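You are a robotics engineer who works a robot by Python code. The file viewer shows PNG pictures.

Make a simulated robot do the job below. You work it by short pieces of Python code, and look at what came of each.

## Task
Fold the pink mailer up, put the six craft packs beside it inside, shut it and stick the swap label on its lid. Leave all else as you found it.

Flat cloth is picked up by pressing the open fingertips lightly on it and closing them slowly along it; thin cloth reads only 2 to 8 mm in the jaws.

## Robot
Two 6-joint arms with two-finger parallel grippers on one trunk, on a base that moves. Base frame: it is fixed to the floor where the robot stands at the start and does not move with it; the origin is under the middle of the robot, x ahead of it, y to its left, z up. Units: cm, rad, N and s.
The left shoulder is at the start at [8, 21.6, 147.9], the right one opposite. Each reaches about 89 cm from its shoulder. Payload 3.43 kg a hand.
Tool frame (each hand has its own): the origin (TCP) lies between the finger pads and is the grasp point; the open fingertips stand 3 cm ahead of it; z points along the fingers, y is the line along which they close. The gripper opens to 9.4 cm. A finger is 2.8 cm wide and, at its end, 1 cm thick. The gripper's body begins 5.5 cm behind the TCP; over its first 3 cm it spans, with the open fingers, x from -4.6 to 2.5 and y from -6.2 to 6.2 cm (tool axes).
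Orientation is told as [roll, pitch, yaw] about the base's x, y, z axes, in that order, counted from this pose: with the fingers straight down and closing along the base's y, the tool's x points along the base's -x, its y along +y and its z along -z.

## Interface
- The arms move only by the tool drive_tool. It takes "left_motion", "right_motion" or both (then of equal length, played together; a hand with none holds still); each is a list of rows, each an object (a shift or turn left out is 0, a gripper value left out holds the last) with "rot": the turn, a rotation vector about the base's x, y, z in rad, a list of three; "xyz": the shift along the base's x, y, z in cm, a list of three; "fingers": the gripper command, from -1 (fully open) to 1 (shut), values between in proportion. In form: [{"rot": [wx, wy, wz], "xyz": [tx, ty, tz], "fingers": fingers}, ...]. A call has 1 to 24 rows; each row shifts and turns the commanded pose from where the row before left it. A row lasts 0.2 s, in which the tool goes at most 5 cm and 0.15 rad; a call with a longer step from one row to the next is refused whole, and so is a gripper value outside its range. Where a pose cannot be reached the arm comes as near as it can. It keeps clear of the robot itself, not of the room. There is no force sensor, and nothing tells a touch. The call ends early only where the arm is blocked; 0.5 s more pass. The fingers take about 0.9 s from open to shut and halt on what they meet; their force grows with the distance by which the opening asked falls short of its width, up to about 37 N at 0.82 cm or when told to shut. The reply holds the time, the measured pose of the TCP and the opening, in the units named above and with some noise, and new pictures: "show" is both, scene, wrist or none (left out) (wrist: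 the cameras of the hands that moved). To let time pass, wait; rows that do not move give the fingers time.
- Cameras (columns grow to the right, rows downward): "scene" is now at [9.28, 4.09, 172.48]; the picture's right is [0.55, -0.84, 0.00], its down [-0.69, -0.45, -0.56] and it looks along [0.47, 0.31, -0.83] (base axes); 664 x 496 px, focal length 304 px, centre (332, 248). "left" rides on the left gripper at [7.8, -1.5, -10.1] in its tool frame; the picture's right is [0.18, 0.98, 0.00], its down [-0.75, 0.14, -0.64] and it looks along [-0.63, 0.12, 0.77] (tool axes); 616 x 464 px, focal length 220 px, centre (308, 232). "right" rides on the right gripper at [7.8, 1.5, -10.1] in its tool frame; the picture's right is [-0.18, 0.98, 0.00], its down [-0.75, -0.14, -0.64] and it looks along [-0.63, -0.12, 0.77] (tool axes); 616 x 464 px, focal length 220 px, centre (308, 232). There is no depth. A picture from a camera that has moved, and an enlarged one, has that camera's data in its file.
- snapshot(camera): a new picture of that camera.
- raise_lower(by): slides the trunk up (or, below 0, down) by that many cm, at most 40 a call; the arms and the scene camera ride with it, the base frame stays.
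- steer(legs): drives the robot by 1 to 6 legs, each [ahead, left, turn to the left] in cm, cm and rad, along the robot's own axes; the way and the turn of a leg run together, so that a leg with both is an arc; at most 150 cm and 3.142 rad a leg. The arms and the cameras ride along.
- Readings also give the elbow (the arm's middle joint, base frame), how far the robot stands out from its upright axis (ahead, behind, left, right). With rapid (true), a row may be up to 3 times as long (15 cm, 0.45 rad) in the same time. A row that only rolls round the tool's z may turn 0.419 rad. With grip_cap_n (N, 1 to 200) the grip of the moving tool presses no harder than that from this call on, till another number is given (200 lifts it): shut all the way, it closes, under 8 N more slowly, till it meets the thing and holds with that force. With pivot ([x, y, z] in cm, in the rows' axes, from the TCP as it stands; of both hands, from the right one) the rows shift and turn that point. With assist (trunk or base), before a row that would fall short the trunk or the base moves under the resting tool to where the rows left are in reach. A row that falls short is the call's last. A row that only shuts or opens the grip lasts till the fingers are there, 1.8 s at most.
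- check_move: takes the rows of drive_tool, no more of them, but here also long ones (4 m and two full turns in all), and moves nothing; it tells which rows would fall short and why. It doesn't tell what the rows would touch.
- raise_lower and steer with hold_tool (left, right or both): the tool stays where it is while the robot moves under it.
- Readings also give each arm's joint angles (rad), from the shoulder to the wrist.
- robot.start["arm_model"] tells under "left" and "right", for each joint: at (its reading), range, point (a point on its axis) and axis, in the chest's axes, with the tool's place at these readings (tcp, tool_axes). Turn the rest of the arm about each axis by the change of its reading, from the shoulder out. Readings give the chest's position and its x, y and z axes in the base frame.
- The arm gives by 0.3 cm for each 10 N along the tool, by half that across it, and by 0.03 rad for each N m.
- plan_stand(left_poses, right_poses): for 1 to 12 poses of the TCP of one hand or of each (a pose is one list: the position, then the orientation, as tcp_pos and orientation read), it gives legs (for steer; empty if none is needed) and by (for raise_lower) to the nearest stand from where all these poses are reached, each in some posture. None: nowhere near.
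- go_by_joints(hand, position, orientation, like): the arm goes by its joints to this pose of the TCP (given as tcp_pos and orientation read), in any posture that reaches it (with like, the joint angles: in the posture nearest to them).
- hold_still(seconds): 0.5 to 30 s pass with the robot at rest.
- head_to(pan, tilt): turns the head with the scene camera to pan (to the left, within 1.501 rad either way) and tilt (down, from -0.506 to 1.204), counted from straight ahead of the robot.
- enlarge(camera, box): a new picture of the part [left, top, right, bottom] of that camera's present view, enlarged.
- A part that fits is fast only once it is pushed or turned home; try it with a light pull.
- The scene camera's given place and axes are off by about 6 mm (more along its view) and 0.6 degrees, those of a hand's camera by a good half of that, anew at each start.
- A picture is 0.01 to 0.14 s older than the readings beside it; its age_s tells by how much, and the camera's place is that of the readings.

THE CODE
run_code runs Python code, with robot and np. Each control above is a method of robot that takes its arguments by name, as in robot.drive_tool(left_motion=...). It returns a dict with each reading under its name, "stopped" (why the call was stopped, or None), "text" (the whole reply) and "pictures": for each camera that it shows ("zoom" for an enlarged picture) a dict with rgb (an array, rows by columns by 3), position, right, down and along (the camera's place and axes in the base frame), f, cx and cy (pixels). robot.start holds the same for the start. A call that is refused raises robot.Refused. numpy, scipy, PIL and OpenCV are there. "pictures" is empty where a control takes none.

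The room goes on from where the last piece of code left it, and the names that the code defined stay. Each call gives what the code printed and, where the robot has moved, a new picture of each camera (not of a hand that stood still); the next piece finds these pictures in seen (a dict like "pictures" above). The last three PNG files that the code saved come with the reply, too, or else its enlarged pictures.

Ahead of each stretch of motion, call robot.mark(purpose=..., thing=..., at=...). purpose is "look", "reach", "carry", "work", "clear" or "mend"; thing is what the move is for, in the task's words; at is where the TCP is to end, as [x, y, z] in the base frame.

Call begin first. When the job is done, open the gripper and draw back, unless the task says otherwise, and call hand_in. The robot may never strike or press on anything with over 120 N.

Request:
begin()

```text
The code runs in /workdir/runs/start0.
time: 0.0
left_tcp_pos: [24.3, 70.4, 102.1]
left_orientation: [0.0, 0.001, -0.001]
left_finger_gap: 9.39
left_joint angles: [1.25, 0.475, 0.0, 1.377, 0.0, -1.852, -1.25]
left_elbow: [14.25, 40.37, 117.75]
right_tcp_pos: [57.77, -34.33, 102.32]
right_orientation: [0.0, 0.0, 0.001]
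right_finger_gap: 9.38
right_joint angles: [0.25, 0.476, 0.0, 1.384, 0.0, -1.861, -0.25]
right_elbow: [27.14, -26.44, 117.62]
trunk travel left (down, up): [-81.1, 2.9]
robot x, y, heading: [-0.01, -0.4, 0.004]
stands out: [62.4, 33.2, 76.5, 40.5]
chest position: [0.02, -0.02, 148.04]
chest axes: [[1.0, 0.0, -0.0002], [0.0, 1.0, -0.0001], [0.0002, 0.0001, 1.0]]
head pan, tilt: [0.578, 0.974]
at 0 s; pictures: scene, right, left
```

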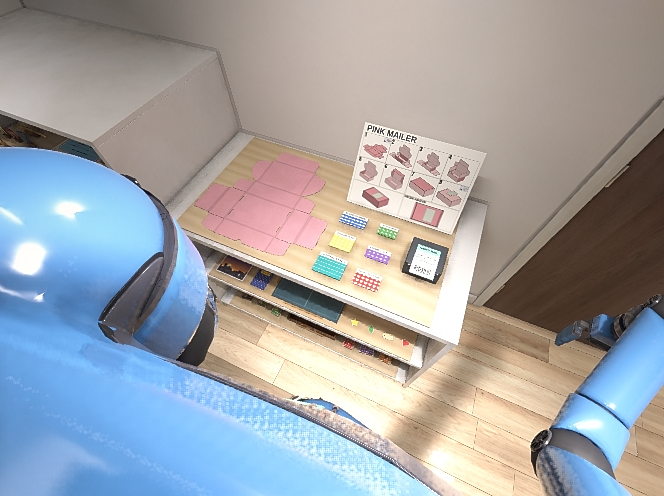

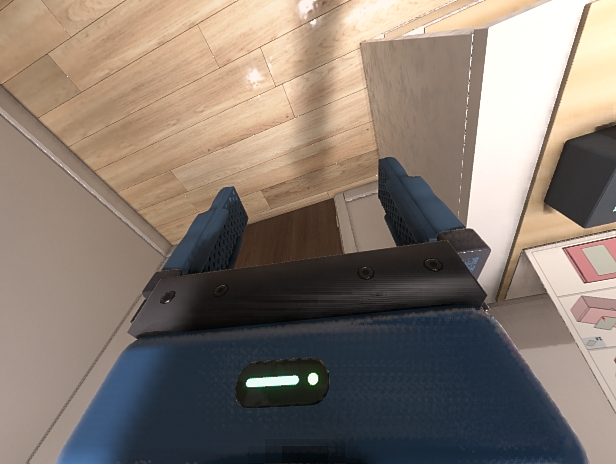

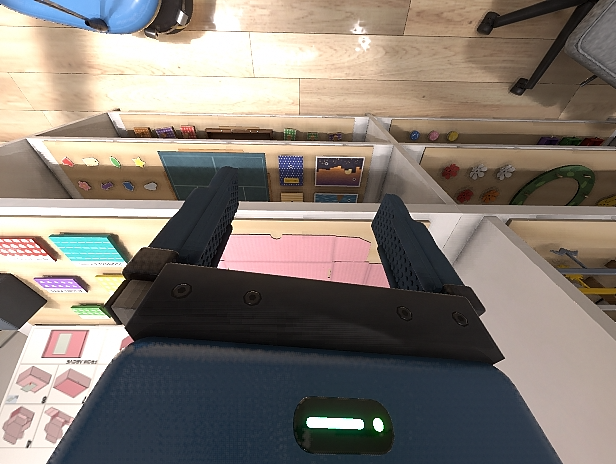

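```python
print(robot.start.keys())
print(robot.start['arm_model'])
for k,v in robot.start['pictures'].items():
    print(k,{a:b for a,b in v.items() if a!='rgb'})
r=robot.enlarge(camera='scene',box=[340,115,495,240])
r=robot.enlarge(camera='scene',box=[185,140,345,270])
r=robot.enlarge(camera='scene',box=[300,195,460,305])
```

```text
dict_keys(['stopped', 'text', 'time', 'left_tcp_pos', 'left_orientation', 'left_finger_gap', 'left_joint angles', 'left_elbow', 'right_tcp_pos', 'right_orientation', 'right_finger_gap', 'right_joint angles', 'right_elbow', 'trunk travel left (down, up)', 'robot x, y, heading', 'stands out', 'chest position', 'chest axes', 'head pan, tilt', 'pictures', 'arm_model'])
{'left': {'at': [1.25, 0.47456, 0.0, 1.37741, 0.0, -1.85197, -1.24983], 'range': [[-1.8675, 1.8675], [-1.15192, 2.16421], [0.0, 0.0], [0.03491, 2.56563], [-2.86234, 2.86234], [-2.00713, 2.00713], [-3.00197, 3.00197]], 'point': [[7.97, 21.55, 10.21], [7.97, 21.55, 0.02], [9.54, 26.27, -9.65], [14.24, 40.39, -30.52], [17.64, 50.63, -31.26], [24.18, 70.32, -25.26], [24.18, 70.32, -32.26]], 'axis': [[-0.0002, -0.0001, 1.0], [0.949, -0.3154, 0.0002], [0.0, 0.0, 0.0], [0.949, -0.3154, 0.0002], [-0.3029, -0.9117, -0.2776], [0.949, -0.3154, 0.0001], [-0.0002, -0.0001, 1.0]], 'slides': [False, False, False, False, False, False, False], 'tcp': [24.18, 70.32, -45.76], 'tool_axes': [[-1.0, -0.0001, -0.0002], [-0.0001, 1.0, 0.0001], [0.0002, 0.0001, -1.0]]}, 'right': {'at': [0.24993, 0.47613, 0.0, 1.38457, 0.0, -1.8607, -0.24993], 'range': [[-1.8675, 1.8675], [-1.15192, 2.16421], [0.0, 0.0], [0.03491, 2.56563], [-2.86234, 2.86234], [-2.00713, 2.00713], [-3.00197, 3.00197]], 'point': [[7.97, -21.58, 10.21], [7.97, -21.58, 0.02], [12.8, -22.81, -9.64], [27.26, -26.5, -30.49], [37.72, -29.17,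 -31.13], [57.77, -34.29, -24.96], [57.77, -34.29, -31.96]], 'axis': [[0.0002, 0.0001, -1.0], [-0.2474, -0.9689, -0.0001], [0.0, 0.0, 0.0], [-0.2474, -0.9689, -0.0001], [0.9285, -0.2371, 0.2859], [-0.2474, -0.9689, -0.0001], [0.0001, 0.0, -1.0]], 'slides': [False, False, False, False, False, False, False], 'tcp': [57.77, -34.29, -45.46], 'tool_axes': [[-1.0, 0.0001, -0.0001], [0.0001, 1.0, 0.0], [0.0001, 0.0, -1.0]]}}
scene {'position': array([  9.28,   4.09, 172.48]), 'right': array([ 0.5465, -0.8374,  0.    ]), 'down': array([-0.6928, -0.4521, -0.5619]), 'along': array([ 0.4705,  0.3071, -0.8272]), 'f': 303.7, 'cx': 332.0, 'cy': 248.0, 'age_s': 0.024}
right {'position': array([ 50.05, -32.87, 112.45]), 'right': array([ 1.844e-01,  9.829e-01, -2.000e-04]), 'down': array([ 0.7541, -0.1413,  0.6412]), 'along': array([ 0.6302, -0.1184, -0.7673]), 'f': 219.6, 'cx': 308.0, 'cy': 232.0, 'age_s': 0.025}
left {'position': array([ 16.48,  68.96, 112.08]), 'right': array([-1.832e-01,  9.831e-01,  2.000e-04]), 'down': array([0.7541, 0.1403, 0.6416]), 'along': array([ 0.6307,  0.1176, -0.7671]), 'f': 219.6, 'cx': 308.0, 'cy': 232.0, 'age_s': 0.031}
at 0 s; pictures: 002_zoom.png, 003_zoom.png, 004_zoom.png
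```

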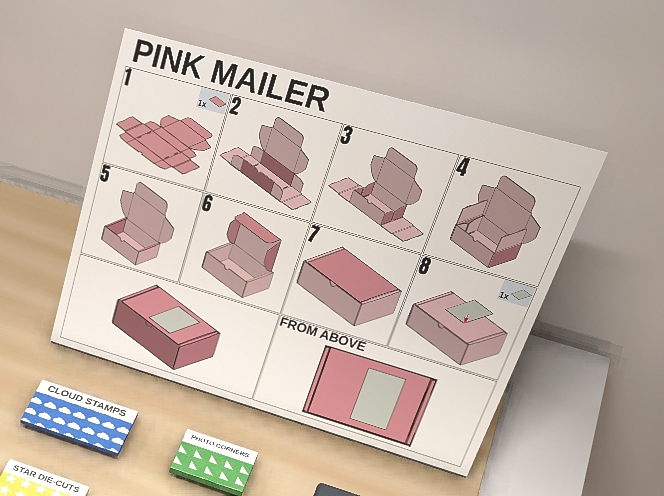

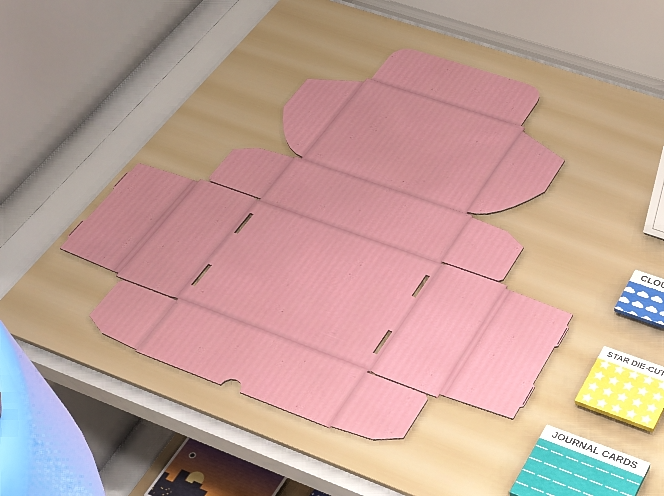

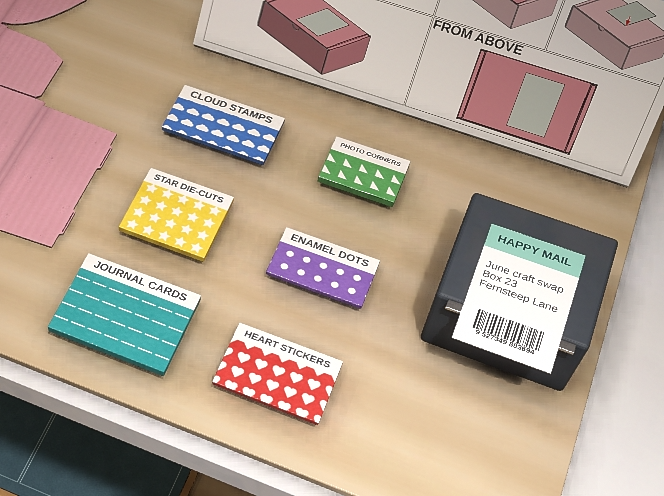

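```python
r=robot.enlarge(camera='scene',box=[360,128,422,175])
r=robot.enlarge(camera='scene',box=[412,142,478,192])
r=robot.enlarge(camera='scene',box=[352,150,420,200])
```

```text
at 0 s; pictures: 005_zoom.png, 006_zoom.png, 007_zoom.png
```

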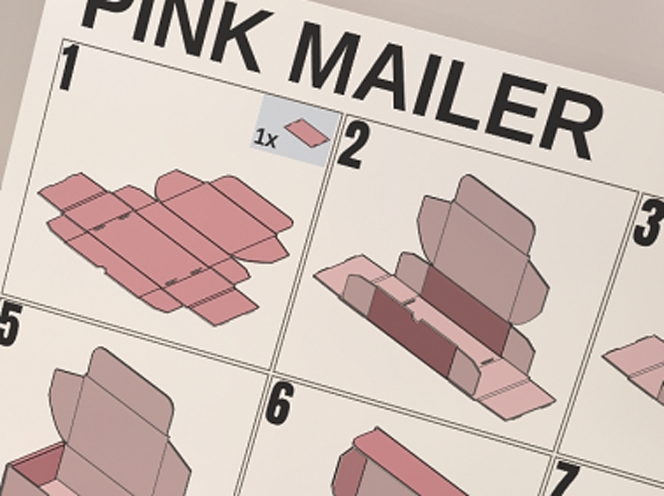

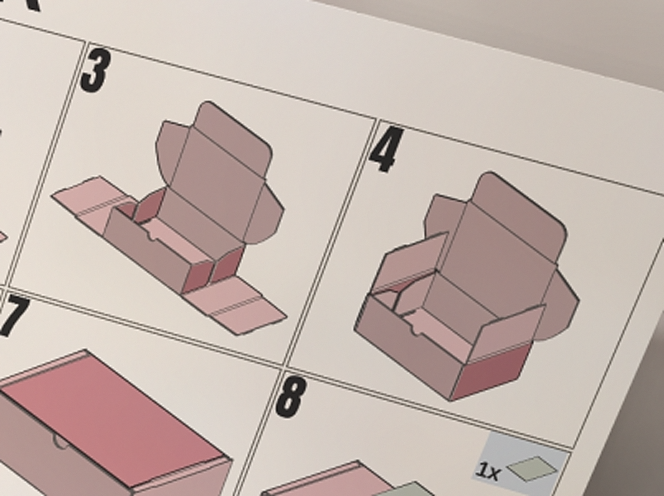

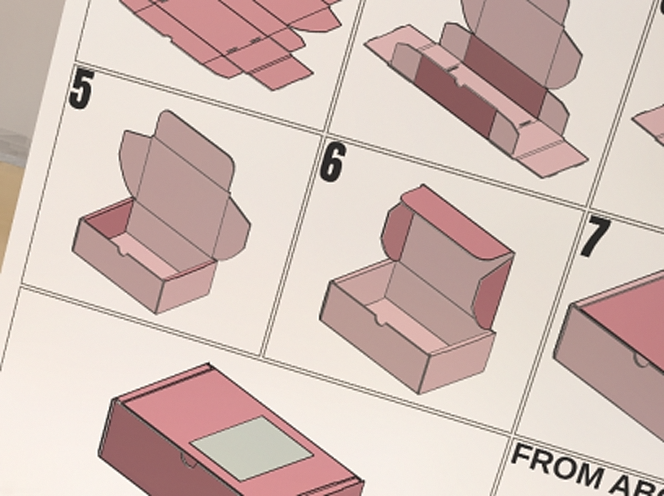

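```python
r=robot.enlarge(camera='scene',box=[405,168,470,217])
r=robot.enlarge(camera='scene',box=[352,180,460,235])
r=robot.enlarge(camera='scene',box=[390,228,465,290])
```

```text
at 0 s; pictures: 008_zoom.png, 009_zoom.png, 010_zoom.png
```

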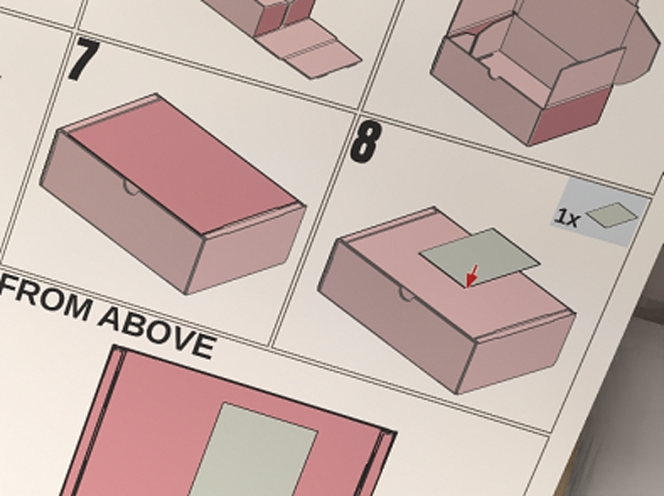

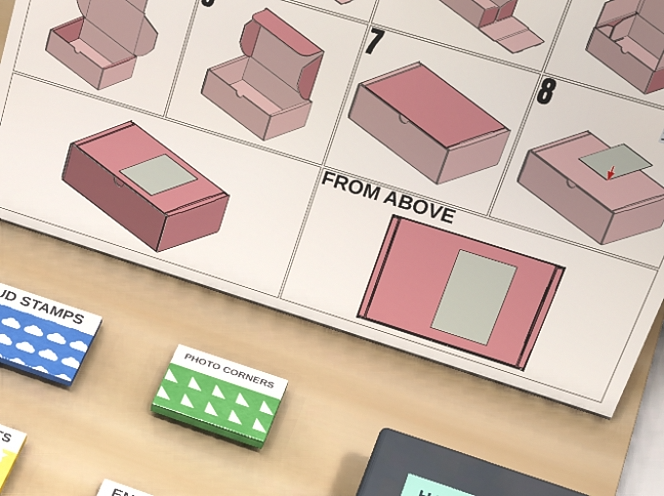

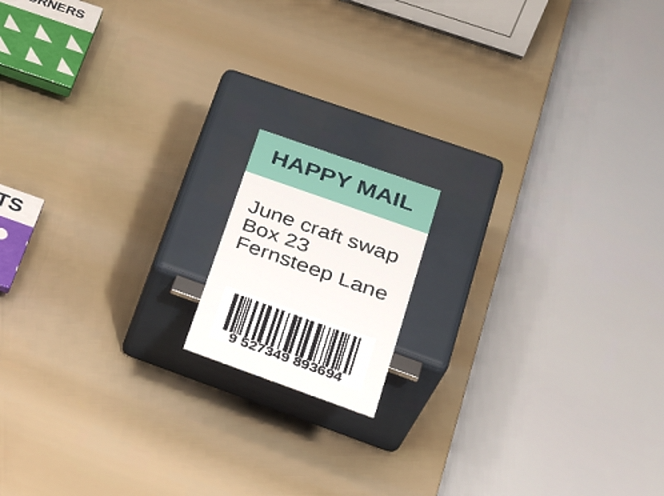

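```python
import numpy as np, cv2
from PIL import Image, ImageDraw
from scipy.spatial.transform import Rotation as Rot
np.set_printoptions(precision=2,suppress=True,linewidth=150)
def ray(p,u,v):
    d=np.array(p['along'])+np.array(p['right'])*(u-p['cx'])/p['f']+np.array(p['down'])*(v-p['cy'])/p['f']
    return np.array(p['position'],float),d/np.linalg.norm(d)
def onz(p,u,v,z):
    o,d=ray(p,u,v); return o+d*(z-o[2])/d[2]
def onplane(p,u,v,pt,n):
    o,d=ray(p,u,v); n=np.array(n,float); return o+d*((np.array(pt)-o)@n)/(d@n)
def proj(p,X):
    q=np.array(X,float)-p['position']
    z=q@p['along']
    return np.stack([p['cx']+p['f']*(q@p['right'])/z,p['cy']+p['f']*(q@p['down'])/z],-1)
def tri(*obs):
    A=np.zeros((3,3));b=np.zeros(3);rs=[]
    for p,u,v in obs:
        o,d=ray(p,u,v);M=np.eye(3)-np.outer(d,d);A+=M;b+=M@o;rs.append((o,M))
    X=np.linalg.solve(A,b)
    return X,[round(float(np.linalg.norm(M@(X-o))),2) for o,M in rs]
def zoom(cam,box):
    return robot.enlarge(camera=cam,box=[int(b) for b in box])['pictures']['zoom']
Z1=zoom('left',[200,190,400,320])
Z2=zoom('left',[0,200,170,340])
Z3=zoom('right',[480,110,616,300])
for z in (Z1,Z2,Z3): print({a:b for a,b in z.items() if a!='rgb'},z['rgb'].shape)
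```

```text
{'position': array([ 16.48,  68.96, 112.08]), 'right': array([-0.18,  0.98,  0.  ]), 'down': array([0.75, 0.14, 0.64]), 'along': array([ 0.63,  0.12, -0.77]), 'f': 676.4, 'cx': 332.6, 'cy': 161.2, 'age_s': 0.031} (464, 616, 3)
{'position': array([ 16.48,  68.96, 112.08]), 'right': array([-0.18,  0.98,  0.  ]), 'down': array([0.75, 0.14, 0.64]), 'along': array([ 0.63,  0.12, -0.77]), 'f': 727.8, 'cx': 1020.8, 'cy': 106.1, 'age_s': 0.031} (464, 616, 3)
{'position': array([ 50.05, -32.87, 112.45]), 'right': array([ 0.18,  0.98, -0.  ]), 'down': array([ 0.75, -0.14,  0.64]), 'along': array([ 0.63, -0.12, -0.77]), 'f': 536.3, 'cx': -136.2, 'cy': 297.9, 'age_s': 0.025} (464, 616, 3)
at 0 s; pictures: 011_zoom.png, 012_zoom.png, 013_zoom.png
```

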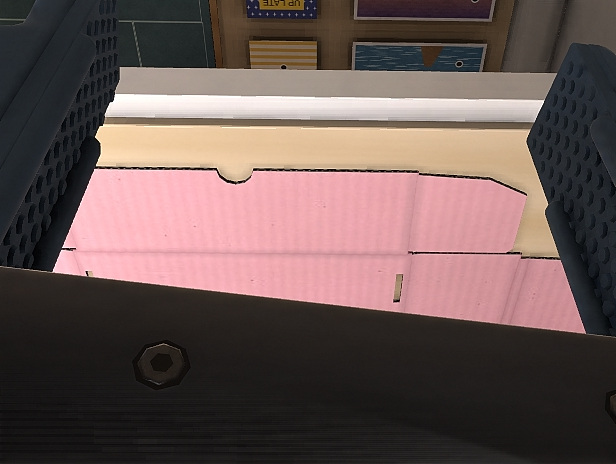

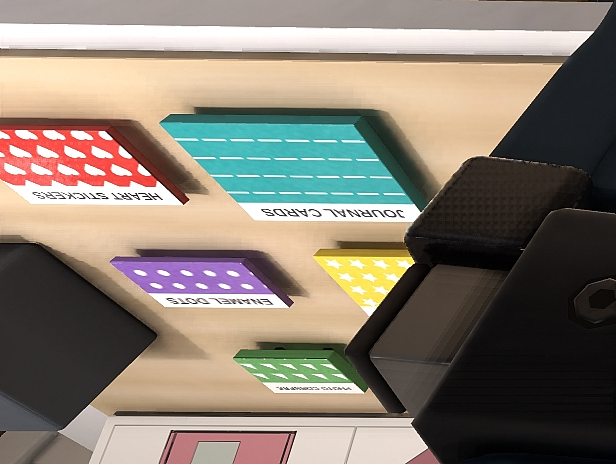

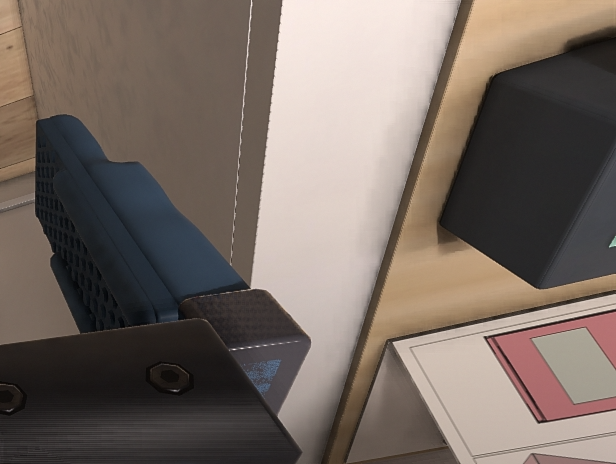

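```python
S0=robot.start['pictures']['scene']
ZA=zoom('scene',[190,180,290,255])
ZB=zoom('scene',[240,195,335,265])
ZC=zoom('scene',[240,145,335,216])
for z in (ZA,ZB,ZC): print({a:b for a,b in z.items() if a in('f','cx','cy')},z['rgb'].shape)
```

```text
{'f': 2008.4, 'cx': 940.4, 'cy': 449.7} (496, 664, 3)
{'f': 2122.6, 'cx': 643.0, 'cy': 373.8} (496, 664, 3)
{'f': 2121.5, 'cx': 642.9, 'cy': 719.5} (496, 664, 3)
at 0 s; pictures: 014_zoom.png, 015_zoom.png, 016_zoom.png
```

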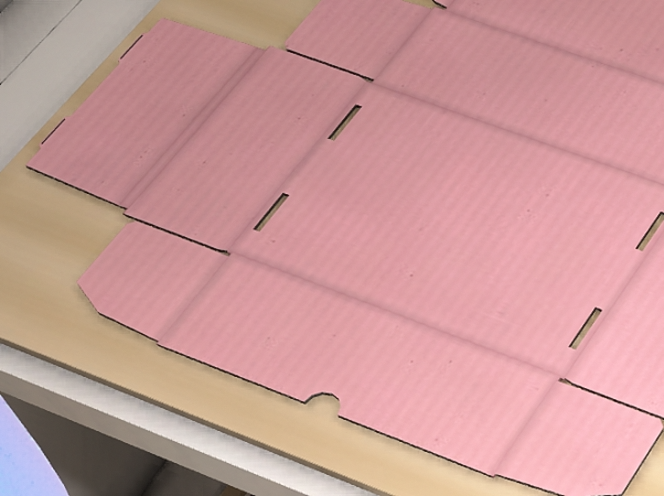

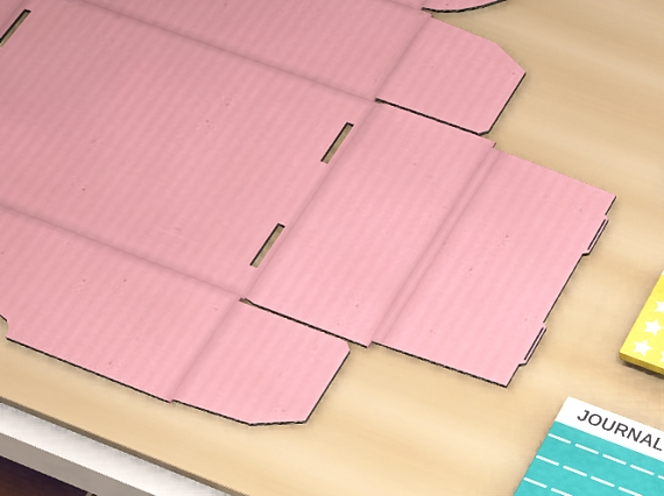

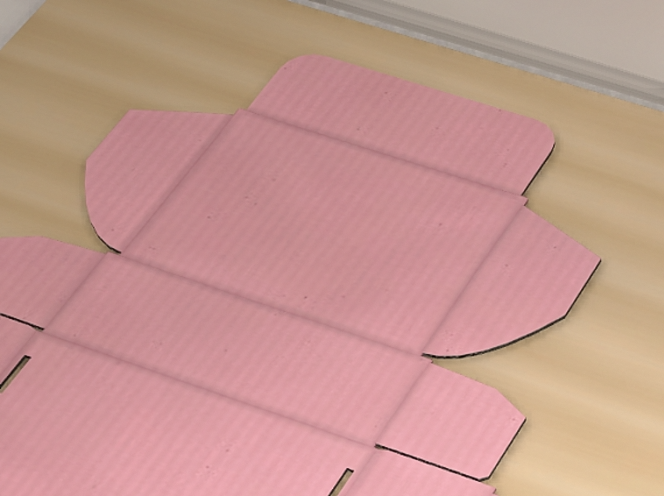

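```python
for a,b in [((254,170),(304,400)),((217,169),(340,416)),((419,172),(157,342)),((527,194),(79,284)),((489,178),(99,312)),((400,274),(257,230)),((396,302),(285,195))]:
    print(tri((Z1,*a),(ZA,*b)))
ZP=zoom('scene',[305,200,405,300])
ZD=zoom('scene',[390,228,465,290])
```

```text
(array([44.26, 69.4 , 80.88]), [0.49, 0.49])
(array([44.65, 67.12, 80.74]), [0.42, 0.42])
(array([42.89, 79.56, 80.45]), [0.48, 0.48])
(array([43.84, 87.18, 79.76]), [0.37, 0.37])
(array([42.74, 84.15, 80.21]), [0.48, 0.48])
(array([52.28, 80.72, 80.48]), [0.38, 0.38])
(array([55.18, 81.14, 80.63]), [0.37, 0.37])
at 0 s; pictures: 017_zoom.png, 018_zoom.png
```

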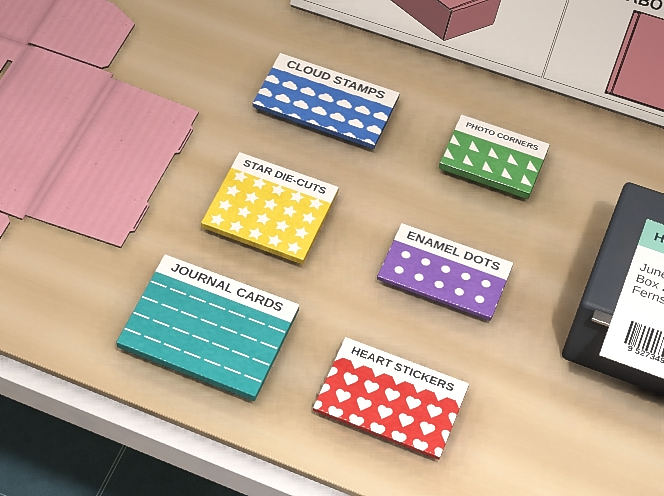

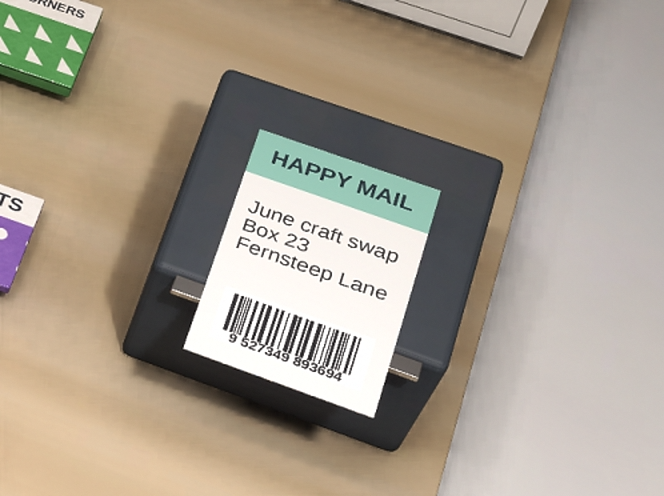

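```python
def ortho(pics,z,xr,yr,s=10,grid=5,name='o.png',M=None):
    # plan view: up = +x, left = +y
    xs=np.arange(xr[1],xr[0],-1/s); ys=np.arange(yr[1],yr[0],-1/s)
    X,Y=np.meshgrid(xs,ys,indexing='ij')
    P=np.stack([X,Y,np.full_like(X,z)],-1)
    if M is not None: P=M(P)
    out=np.zeros(X.shape+(3,),np.uint8)
    for p in pics:
        uv=proj(p,P).astype(np.float32)
        h,w=p['rgb'].shape[:2]
        m=(uv[...,0]>=0)&(uv[...,0]<w-1)&(uv[...,1]>=0)&(uv[...,1]<h-1)&((P-p['position'])@p['along']>0)
        im=cv2.remap(np.ascontiguousarray(p['rgb']),uv[...,0]-0.5,uv[...,1]-0.5,cv2.INTER_CUBIC)
        out[m]=im[m]
    I=Image.fromarray(out);D=ImageDraw.Draw(I,'RGBA')
    if grid:
        for x in np.arange(np.ceil(xr[0]/grid)*grid,xr[1],grid):
            D.line([(0,(xr[1]-x)*s),(I.width,(xr[1]-x)*s)],fill=(0,0,255,70));D.text((1,(xr[1]-x)*s-10),f'{x:g}',fill=(0,0,0,255))
        for y in np.arange(np.ceil(yr[0]/grid)*grid,yr[1],grid):
            D.line([((yr[1]-y)*s,0),((yr[1]-y)*s,I.height)],fill=(0,0,255,70));D.text(((yr[1]-y)*s+2,1),f'{y:g}',fill=(0,0,0,255))
    I.save(name);return I
tiles=[zoom('scene',[x,y,x+133,y+100]) for x in (160,280,390) for y in (100,180,260)]
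ortho([S0]+tiles,80.5,(20,115),(-25,120),s=8,name='plan.png')
```

```text
at 0 s; pictures: plan.png
```

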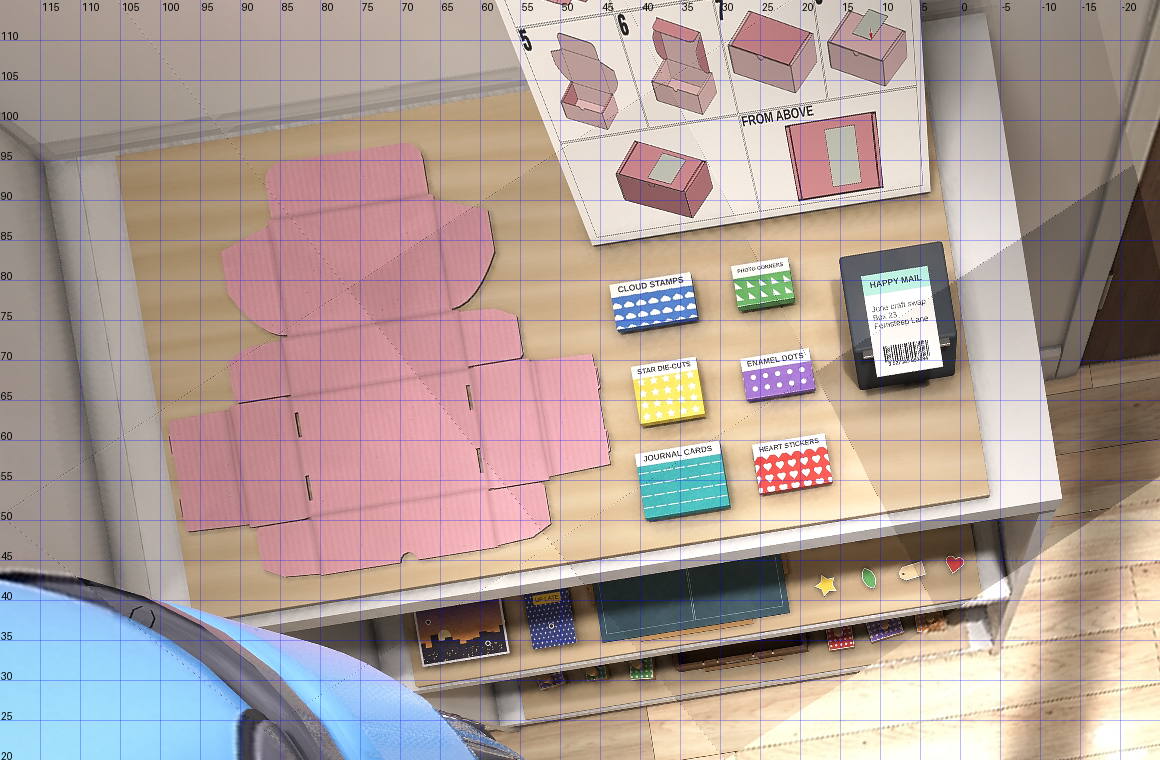

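```python
L0=robot.start['pictures']['left']
for uv in [(483,28),(518,90),(600,10),(570,45),(610,80),(190,10),(150,32),(100,30),(10,15)]:
    print(uv,onz(L0,*uv,0),onz(L0,*uv,5),onz(L0,*uv,45))
c=onz(S0,240,129,80);print('corner',c)
th=np.radians(9);ex=np.array([np.cos(th),np.sin(th),0]);ey=np.array([-np.sin(th),np.cos(th),0])
for uv in [(217,50),(95,140),(165,205)]:
    print(uv,onplane(S0,*uv,c,ey))
a=zoom('left',[400,0,616,163]);b=zoom('left',[0,0,216,163])
```

```text
(483, 28) [ -1.27 132.34   0.  ] [ -0.48 129.51   5.  ] [  5.86 106.89  45.  ]
(518, 90) [ 13.43 160.67   0.  ] [ 13.57 156.58   5.  ] [ 14.66 123.85  45.  ]
(600, 10) [-13.23 170.55   0.  ] [-11.91 166.02   5.  ] [ -1.3  129.76  45.  ]
(570, 45) [ -3.15 168.91   0.  ] [ -2.28 164.45   5.  ] [  4.73 128.78  45.  ]
(610, 80) [  3.23 195.99   0.  ] [  3.82 190.33   5.  ] [  8.55 144.99  45.  ]
(190, 10) [13.85 25.22  0.  ] [13.97 27.17  5.  ] [14.91 42.78 45.  ]
(150, 32) [22.76  9.46  0.  ] [22.48 12.11  5.  ] [20.24 33.35 45.  ]
(100, 30) [25.61 -8.87  0.  ] [25.2 -5.4  5. ] [21.94 22.38 45.  ]
(10, 15) [ 27.21 -39.42   0.  ] [ 26.73 -34.59   5.  ] [22.9   4.09 45.  ]
corner [ 97.1  116.51  80.  ]
(217, 50) [ 96.74 116.45 116.13]
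(95, 140) [ 35.88 106.82 115.01]
(165, 205) [ 42.75 107.9   79.15]
at 0 s; pictures: 028_zoom.png, 029_zoom.png
```

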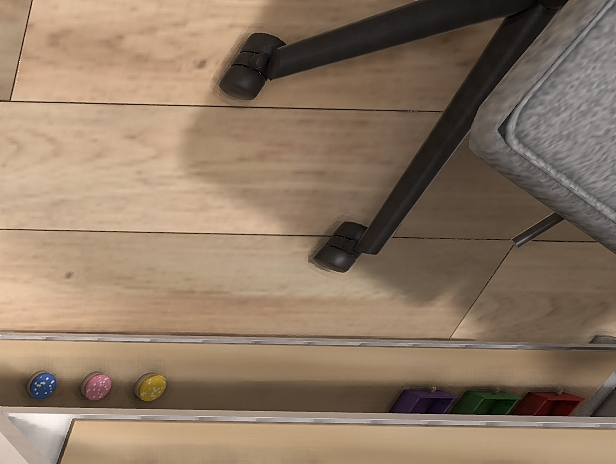

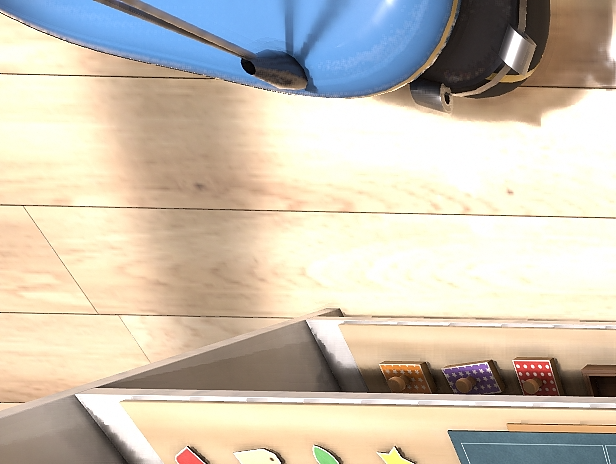

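```python
from scipy.spatial.transform import Slerp
R0=np.diag([-1.,1,-1])
def R_of(o): return Rot.from_euler('xyz',o).as_matrix()@R0
def o_of(R): return Rot.from_matrix(R@R0.T).as_euler('xyz')
last=robot.start
cmd={}
def sync(r=None,hands=('left','right')):
    r=r or last
    for h in hands: cmd[h]=[np.array(r[h+'_tcp_pos'],float),R_of(r[h+'_orientation'])]
sync()
def brief(r):
    print('t',r['time'],'stopped',r['stopped'])
    for h in('left','right'):
        print(h,r[h+'_tcp_pos'],r[h+'_orientation'],'gap',r[h+'_finger_gap'],'q',r[h+'_joint angles'])
def rows_of(h,poses):
    # poses: list of (p,R,fingers or None) absolute
    p,R=cmd[h];out=[]
    for q,Q,f in poses:
        row={'xyz':[float(a) for a in (q-p)],'rot':[float(a) for a in Rot.from_matrix(Q@R.T).as_rotvec()]}
        if f is not None: row['fingers']=float(f)
        out.append(row);p,R=q,Q
    return out
def lin(p0,Ra,p1,Rb,n,f=None,ease=True):
    rv=Rot.from_matrix(Rb@Ra.T).as_rotvec();out=[]
    for i in range(1,n+1):
        t=i/n
        if ease: t=0.5*t+0.5*(3*t*t-2*t**3)
        out.append((p0+(np.array(p1,float)-p0)*t,Rot.from_rotvec(rv*t).as_matrix()@Ra,f))
    return out
def play(left=None,right=None,show='none',**kw):
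    global last
    n=max(len(left or []),len(right or []))
    P={}
    for h,ps in(('left',left),('right',right)):
        if ps: P[h]=list(ps)+[(ps[-1][0],ps[-1][1],None)]*(n-len(ps))
    k=int(np.ceil(n/24));m=int(np.ceil(n/k))
    for i in range(0,n,m):
        a={h+'_motion':rows_of(h,P[h][i:i+m]) for h in P}
        r=robot.drive_tool(show=show if i+m>=n else 'none',**a,**kw);last=r
        for h in P: cmd[h]=[np.array(P[h][i:i+m][-1][0],float),P[h][i:i+m][-1][1]]
        if r['stopped']:
            print('STOPPED',r['stopped']);print(r['text']);sync(r,P.keys());break
    return r
robot.mark(purpose='reach',thing='pink mailer',at=[40,26,106])
r=play(left=lin(*cmd['left'],[38,26,108],R_of([0,0,0]),14),right=lin(*cmd['right'],[40,-30,108],R_of([0,0,0]),14))
brief(r);print(r['stands out'])
robot.mark(purpose='reach',thing='pink mailer',at=[40,91,108])
r=robot.steer(legs=[[10.5,59.5,0.153]]);last=r;print(r['text'])
r=robot.head_to(pan=0.0,tilt=1.05);last=r;print(r['text'])
```

```text
t 1.9 stopped None
left [27.51, 59.57, 103.52] [0.005, 0.003, 0.0] gap 9.39 q [1.096, 0.246, 0.0, 1.77, -0.003, -2.012, -1.098]
right [52.06, -32.82, 104.22] [0.0, 0.0, 0.001] gap 9.38 q [0.25, 0.326, 0.0, 1.679, 0.0, -2.005, -0.25]
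[56.9, 33.2, 65.8, 39.0]
time: 6.1
left_tcp_pos: [24.98, 122.72, 103.43]
left_orientation: [0.004, -0.001, 0.145]
left_finger_gap: 9.39
left_joint angles: [1.096, 0.246, 0.0, 1.77, -0.003, -2.012, -1.098]
left_elbow: [15.18, 93.84, 113.99]
right_tcp_pos: [62.5, 34.77, 104.27]
right_orientation: [-0.001, 0.0, 0.144]
right_finger_gap: 9.38
right_joint angles: [0.25, 0.326, 0.0, 1.677, 0.0, -2.005, -0.25]
right_elbow: [32.3, 37.72, 114.79]
trunk travel left (down, up): [-81.1, 2.9]
robot x, y, heading: [6.49, 59.78, 0.147]
stands out: [56.9, 36.1, 65.9, 38.9]
chest position: [6.36, 59.7, 147.9]
chest axes: [[0.9896, 0.144, -0.0002], [-0.144, 0.9896, -0.0011], [0.0, 0.0011, 1.0]]
head pan, tilt: [0.578, 0.974]
time: 7.5
left_tcp_pos: [24.85, 122.56, 103.47]
left_orientation: [0.006, -0.001, 0.145]
left_finger_gap: 9.39
left_joint angles: [1.096, 0.246, 0.0, 1.77, -0.003, -2.012, -1.098]
left_elbow: [15.18, 93.84, 113.99]
right_tcp_pos: [62.68, 34.57, 104.26]
right_orientation: [0.0, 0.0, 0.144]
right_finger_gap: 9.38
right_joint angles: [0.25, 0.326, 0.0, 1.677, 0.0, -2.005, -0.25]
right_elbow: [32.61, 37.84, 114.61]
trunk travel left (down, up): [-81.1, 2.9]
robot x, y, heading: [6.49, 59.77, 0.147]
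stands out: [56.9, 36.1, 65.9, 39.0]
chest position: [6.25, 59.47, 147.99]
chest axes: [[0.9896, 0.1439, -0.0002], [-0.1439, 0.9896, -0.0002], [0.0001, 0.0002, 1.0]]
head pan, tilt: [0.0, 1.052]
at 7 s; pictures: scene, right, left
```

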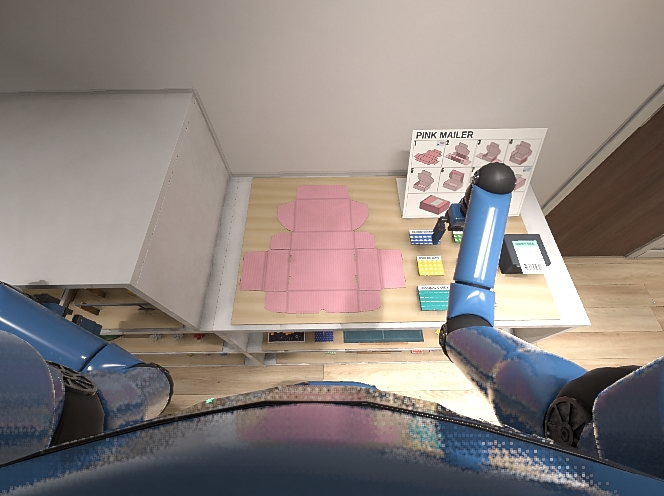

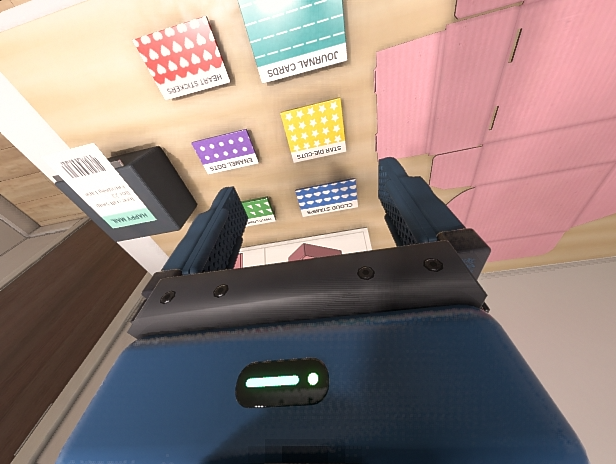

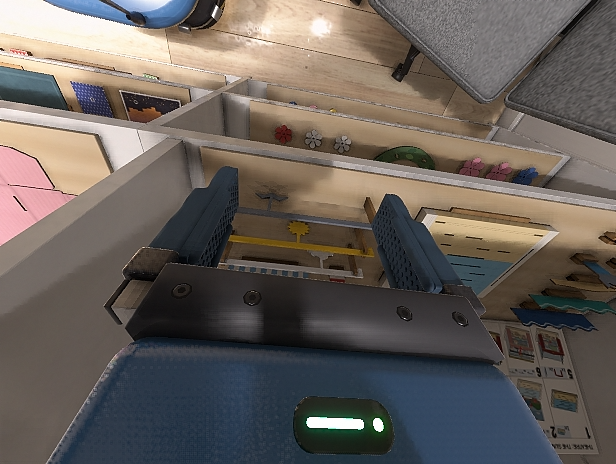

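```python
sync()
AM=robot.start['arm_model']
def fk_chest(h,q,allpts=False):
    m=AM[h];R=np.eye(3);t=np.zeros(3);pts=[]
    for i in range(7):
        p=np.array(m['point'][i]);a=np.array(m['axis'][i])
        pts.append(R@p+t)
        if np.linalg.norm(a)<.1: continue
        Ri=Rot.from_rotvec(a/np.linalg.norm(a)*(q[i]-m['at'][i])).as_matrix()
        t=R@(p-Ri@p)+t;R=R@Ri
    P=R@np.array(m['tcp'])+t;Q=R@np.array(m['tool_axes']).T
    return (P,Q,pts) if allpts else (P,Q)
def chest(r=None):
    r=r or last
    return np.array(r['chest position']),np.array(r['chest axes']).T
for h in('left','right'):
    c,C=chest();P,Q=fk_chest(h,last[h+'_joint angles']);print(c+C@P,o_of(C@Q),last[h+'_tcp_pos'])
S1=seen['scene'];R1=seen['right']
print({a:b for a,b in S1.items() if a!='rgb'})
T1=[zoom('scene',b) for b in([230,240,341,323],[305,240,416,323],[268,178,379,261])]
```

```text
[ 24.85 122.4  103.59] [0.   0.   0.14] [24.85, 122.56, 103.47]
[ 62.45  34.46 104.3 ] [0.   0.   0.14] [62.68, 34.57, 104.26]
{'position': array([ 16.11,  61.02, 171.92]), 'right': array([ 0.14, -0.99,  0.  ]), 'down': array([-0.86, -0.12, -0.5 ]), 'along': array([ 0.49,  0.07, -0.87]), 'f': 303.7, 'cx': 332.0, 'cy': 248.0, 'age_s': 0.024}
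at 7 s; pictures: 034_zoom.png, 035_zoom.png, 036_zoom.png
```

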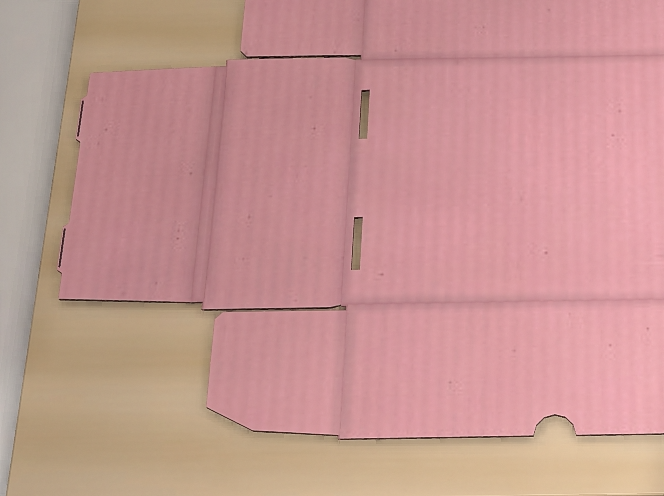

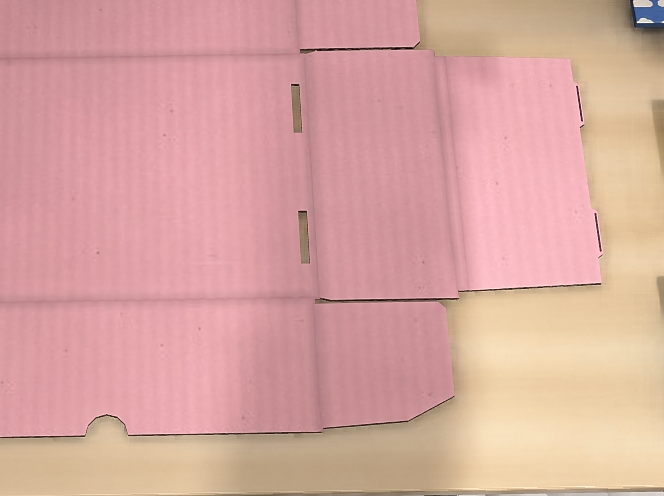

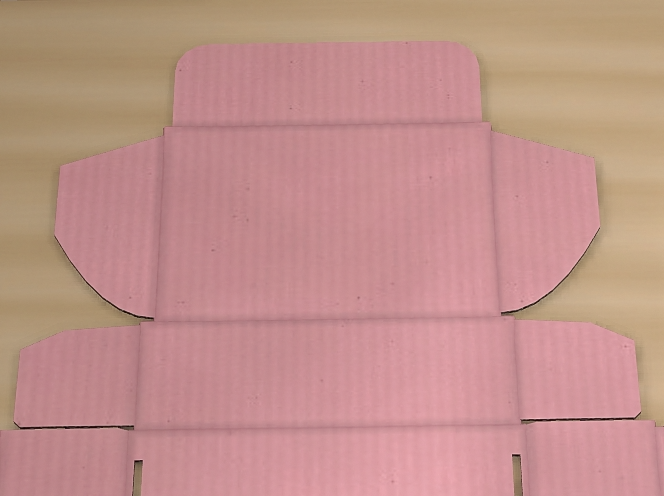

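```python
T2=[zoom('right',b) for b in([360,0,560,150],[365,120,565,270],[120,0,380,230])]
```

```text
at 7 s; pictures: 037_zoom.png, 038_zoom.png, 039_zoom.png
```

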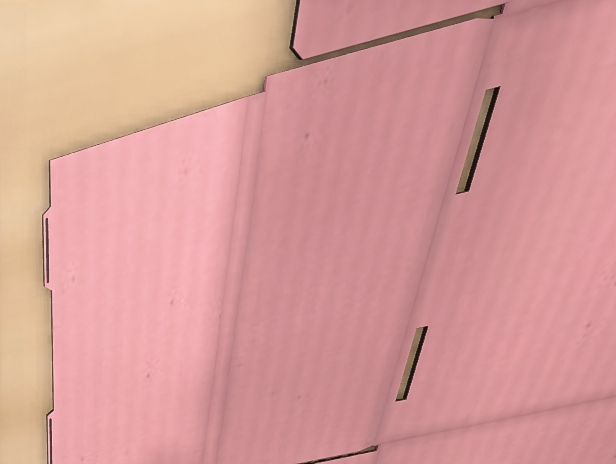

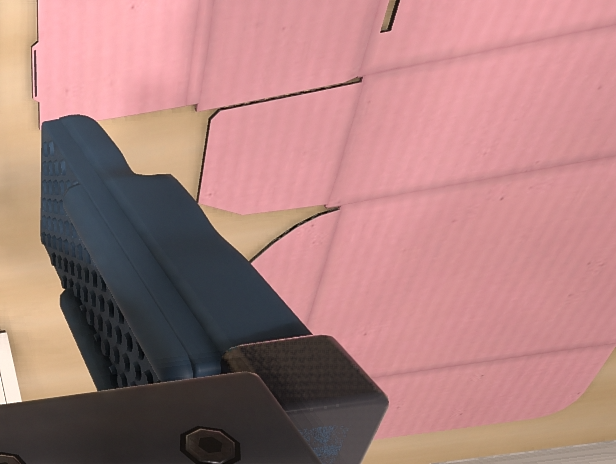

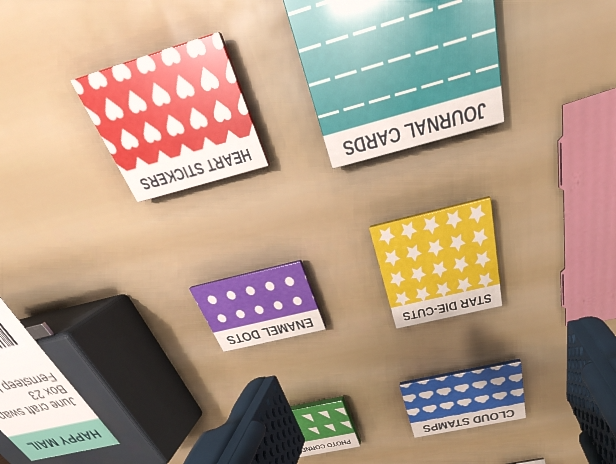

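```python
from scipy.optimize import least_squares
def corr(p,x):
    # x: 3 shift (cm) + 3 rot, in the camera's own axes
    B=np.array([p['right'],p['down'],p['along']],float).T
    U,_,Vt=np.linalg.svd(B);B=U@Vt
    q=dict(p);q['position']=np.array(p['position'])+B@x[:3]
    B2=B@Rot.from_rotvec(x[3:]).as_matrix()
    q['right'],q['down'],q['along']=B2.T
    return q
OBS={
'rsf_fi':[(ZB,'s',250,265),(T1[1],'s',301,264),(T2[0],'r',500,86)],
'rsf_bo':[(ZB,'s',285,226),(T1[1],'s',307,211),(T2[0],'r',456,194)],
'rsb_fi':[(ZB,'s',321,160),(T1[1],'s',293,132),(T2[0],'r',428,326)],
'rsb_bo':[(ZB,'s',354,125),(T1[1],'s',299,84),(T2[0],'r',396,402)],
'rin_f':[(ZB,'s',508,385),(T1[1],'s',601,283),(T2[0],'r',50,160)],
'rin_b':[(ZB,'s',615,197),(T1[1],'s',570,59),(T2[1],'r',39,128)],
'rout_f':[(ZB,'s',367,346),(T1[1],'s',458,297),(T2[0],'r',267,76)],
'rout_b':[(ZB,'s',495,143),(T1[1],'s',434,50),(T2[1],'r',197,111)],
'rfe_c':[(ZB,'s',349,352),(T1[1],'s',445,308),(T2[0],'r',295,48)],
'rfe_tip':[(ZB,'s',305,421),(T1[1],'s',454,395)],
'rfe_ch':[(ZB,'s',251,424),(T1[1],'s',409,420)],
'fw_r':[(ZB,'s',172,401),(T1[1],'s',322,431)],
'rbe_tip':[(ZB,'s',525,73),(T1[2],'s',634,341),(T2[1],'r',202,205)],
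'rbe_ch':[(ZB,'s',500,43),(T1[2],'s',594,322),(T2[1],'r',244,214)],
'notch_l':[(Z1,'l',254,170),(ZA,'s',304,400),(T1[0],'s',534,435)],
'notch_r':[(Z1,'l',217,169),(ZA,'s',340,416),(T1[0],'s',576,434)],
'fw_l':[(Z1,'l',419,173),(ZA,'s',157,342),(T1[0],'s',339,438)],
'lfe_tip':[(Z1,'l',527,195),(ZA,'s',79,284),(T1[0],'s',207,407)],
'lfe_ch':[(Z1,'l',489,179),(ZA,'s',99,312),(T1[0],'s',253,430)],
'lsf_fo':[(Z1,'l',403,274),(ZA,'s',254,229),(T1[0],'s',351,269)],
'lsf_bi':[(Z1,'l',393,302),(ZA,'s',288,195),(T1[0],'s',362,217)],
'lsb_fo':[(ZA,'s',328,137),(T1[0],'s',359,139)],
'lsb_bi':[(ZA,'s',361,106),(T1[0],'s',370,90)],
'lin_f':[(ZA,'s',27,166),(T1[0],'s',59,298)],
'lin_b':[(ZA,'s',162,18),(T1[0],'s',90,72)],
'lout_f':[(ZA,'s',123,213),(T1[0],'s',203,308),(Z1,'l',521,254)],
'lout_b':[(ZA,'s',269,46),(T1[0],'s',227,60)],
'lid_fr':[(ZC,'s',526,197),(T1[2],'s',490,122)],
'lid_fl':[(ZC,'s',239,110),(T1[2],'s',164,128)],
'rw_far':[(ZC,'s',600,260),(T1[2],'s',595,156)],
'rw_near':[(ZC,'s',565,315),(T1[2],'s',599,226)],
'lw_far':[(ZC,'s',128,110),(T1[2],'s',60,165)],
'lw_near':[(ZC,'s',86,161),(T1[2],'s',55,234)],
'bw_r':[(ZC,'s',433,361),(T1[2],'s',513,316),(T2[1],'r',326,208)],
'bw_l':[(ZC,'s',109,252),(T1[2],'s',140,322)],
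}
CAL={'s':np.zeros(6),'r':np.zeros(6),'l':np.zeros(6)}
def bundle(OBS,extra=None):
    names=list(OBS);X0=np.array([tri(*[(p,u,v) for p,c,u,v in OBS[n]])[0] for n in names])
    def res(x):
        C={'s':x[:6],'r':x[6:12],'l':x[12:18]};X=x[18:].reshape(-1,3);out=[];cache={}
        for i,n in enumerate(names):
            for p,c,u,v in OBS[n]:
                if id(p) not in cache: cache[id(p)]=corr(p,C[c])
                q=cache[id(p)];d=np.linalg.norm(X[i]-q['position'])
                sig=np.hypot(1.0,0.06*q['f']/d)
                out+=list((proj(q,X[i])-[u,v])/sig)
        out+=list(x[:6]/[.4,.4,.6,.007,.007,.007])+list(x[6:12]/[.2,.2,.3,.004,.004,.004])+list(x[12:18]/[.2,.2,.3,.004,.004,.004])
        if extra: out+=extra(dict(zip(names,X)))
        return np.array(out)
    s=least_squares(res,np.r_[np.zeros(18),X0.ravel()],x_scale='jac')
    return {'s':s.x[:6],'r':s.x[6:12],'l':s.x[12:18]},dict(zip(names,s.x[18:].reshape(-1,3))),s
def flat(X):
    z=np.array([X[n][2] for n in X if n[1:3] in('sf','sb')]);return list((z-z.mean())/0.02)
CAL,PT,s=bundle(OBS,flat);print(s.cost);print({k:np.round(v,4).tolist() for k,v in CAL.items()})
for n in PT: print(n,PT[n])
```

```text
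20.213476095475194
{'s': [0.1131, 0.2861, 0.0991, -0.0061, -0.0047, -0.0058], 'r': [0.098, 0.2884, 0.0429, -0.0011, -0.0025, 0.0065], 'l': [-0.0185, -0.1768, 0.0426, 0.0025, 0.0002, -0.0013]}
rsf_fi [54.37 59.22 80.94]
rsf_bo [57.48 59.29 80.94]
rsb_fi [62.15 60.56 80.94]
rsb_bo [65.24 60.62 80.94]
rin_f [55.7  43.22 80.89]
rin_b [69.06 45.47 80.97]
rout_f [53.71 50.74 80.84]
rout_b [68.54 53.21 80.96]
rfe_c [52.99 51.43 80.8 ]
rfe_tip [48.26 50.58 80.89]
rfe_ch [46.59 52.77 80.88]
fw_r [45.44 57.12 80.74]
rbe_tip [73.67 54.86 81.13]
rbe_ch [74.41 57.28 81.35]
notch_l [43.32 69.11 80.95]
notch_r [43.78 66.93 80.7 ]
fw_l [41.69 78.94 80.92]
lfe_tip [42.34 86.11 80.66]
lfe_ch [41.45 83.38 80.83]
lsf_fo [50.83 80.32 80.94]
lsf_bi [53.89 80.42 80.94]
lsb_fo [58.58 81.65 80.94]
lsb_bi [61.66 81.72 80.94]
lin_f [46.94 95.44 80.74]
lin_b [60.41 97.72 80.88]
lout_f [47.46 87.66 80.89]
lout_b [62.31 90.18 80.95]
lid_fr [88.38 65.18 81.28]
lid_fl [85.14 85.48 80.88]
rw_far [86.66 58.4  81.13]
rw_near [81.71 57.64 80.92]
lw_far [81.05 91.18 81.15]
lw_near [76.01 90.28 81.06]
bw_r [74.48 62.06 80.82]
bw_l [70.81 83.88 80.8 ]
at 7 s; pictures: none, as the robot has not moved
```

```python
O=np.mean([PT[n] for n in PT if n[1:3] in('sf','sb')],0);O[2]=0
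d=(PT['lsf_fo']+PT['lsf_bi']+PT['lsb_fo']+PT['lsb_bi'])-(PT['rsf_fi']+PT['rsf_bo']+PT['rsb_fi']+PT['rsb_bo'])
TH=np.arctan2(d[1],d[0])-np.pi/2;print(O,np.degrees(TH))
RW=Rot.from_euler('z',TH).as_matrix()
def B(p): return np.array(p,float)@RW.T+O     # work -> base
def Wk(p): return (np.array(p,float)-O)@RW    # base -> work
for n in PT: print(n,Wk(PT[n]))
def C(p,c): return corr(p,CAL[c])
tiles1=[C(zoom('scene',[x,y,x+133,y+100]),'s') for x in (190,310,430) for y in (150,240)]
ortho([C(S1,'s')]+tiles1+[C(t,'s') for t in T1],80.94,(-25,45),(-40,42),s=14,name='plan.png',M=B)
print('robot',Wk([6.49,59.77,0]))
```

```text
[58.03 70.47  0.  ] 9.596011192963303
rsf_fi [ -5.48 -10.48  80.94]
rsf_bo [ -2.4  -10.93  80.94]
rsb_fi [  2.41 -10.46  80.94]
rsb_bo [  5.47 -10.92  80.94]
rin_f [ -6.84 -26.48  80.89]
rin_b [  6.72 -26.5   80.97]
rout_f [ -7.55 -18.74  80.84]
rout_b [  7.49 -18.78  80.96]
rfe_c [ -8.14 -17.94  80.8 ]
rfe_tip [-12.95 -17.99  80.89]
rfe_ch [-14.22 -15.55  80.88]
fw_r [-14.64 -11.07  80.74]
rbe_tip [ 12.82 -18.    81.13]
rbe_ch [ 13.95 -15.74  81.35]
notch_l [-14.73   1.11  80.95]
notch_r [-14.64  -1.12  80.7 ]
fw_l [-14.7   11.07  80.92]
lfe_tip [-12.86  18.03  80.66]
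lfe_ch [-14.2   15.48  80.83]
lsf_fo [-5.45 10.91 80.94]
lsf_bi [-2.42 10.49 80.94]
lsb_fo [ 2.41 10.92 80.94]
lsb_bi [ 5.46 10.48 80.94]
lin_f [-6.77 26.47 80.74]
lin_b [ 6.89 26.47 80.88]
lout_f [-7.55 18.71 80.89]
lout_b [ 7.51 18.71 80.95]
lid_fr [ 29.05 -10.29  81.28]
lid_fl [29.23 10.27 80.88]
rw_far [ 26.22 -16.68  81.13]
rw_near [ 21.22 -16.61  80.92]
lw_far [26.16 16.58 81.15]
lw_near [21.03 16.53 81.06]
bw_r [ 14.83 -11.04  80.82]
bw_l [14.84 11.08 80.8 ]
robot [-52.6   -1.96   0.  ]
at 7 s; pictures: plan.png
```

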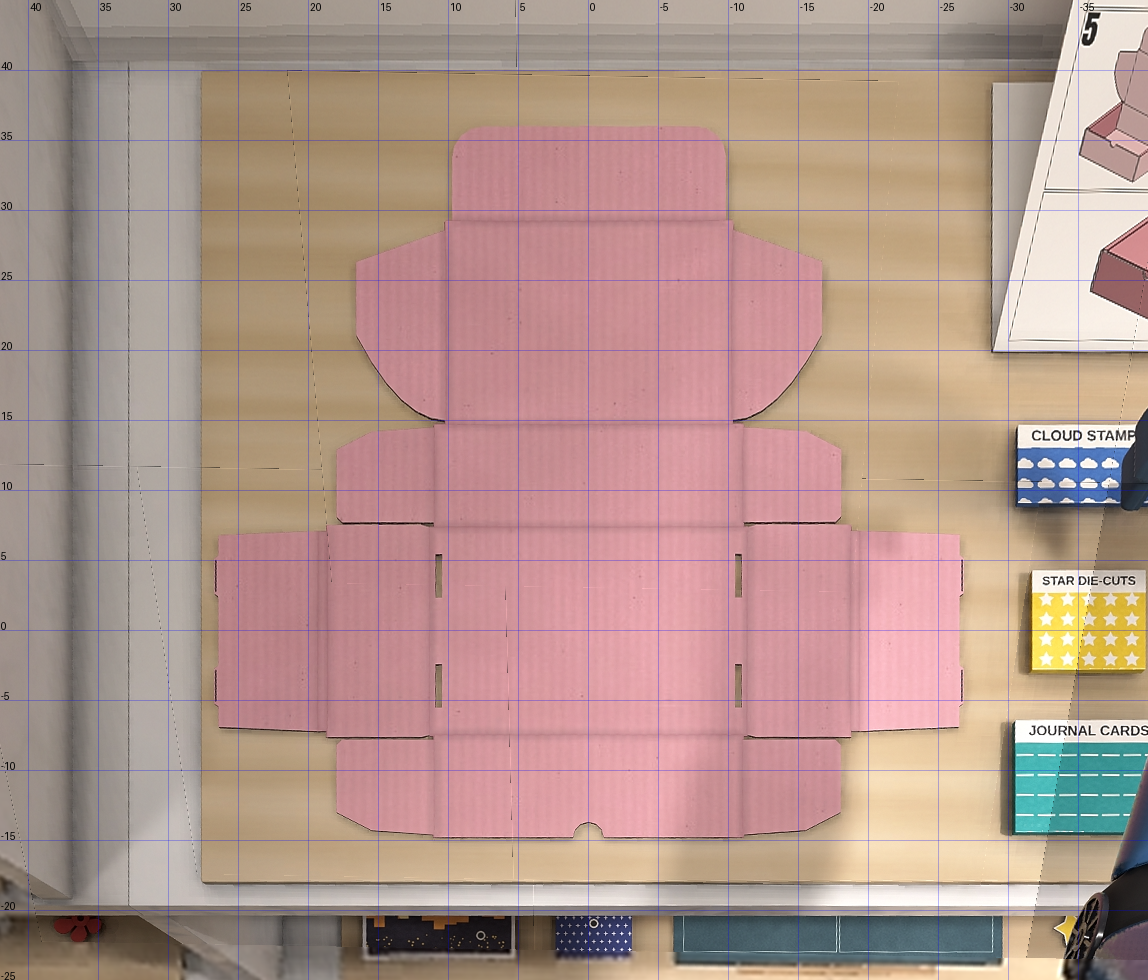

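```python
F1=zoom('right',[350,140,500,290]);F2=zoom('right',[150,170,290,290]);F3=zoom('scene',[420,155,540,260])
```

```text
at 7 s; pictures: 046_zoom.png, 047_zoom.png, 048_zoom.png
```

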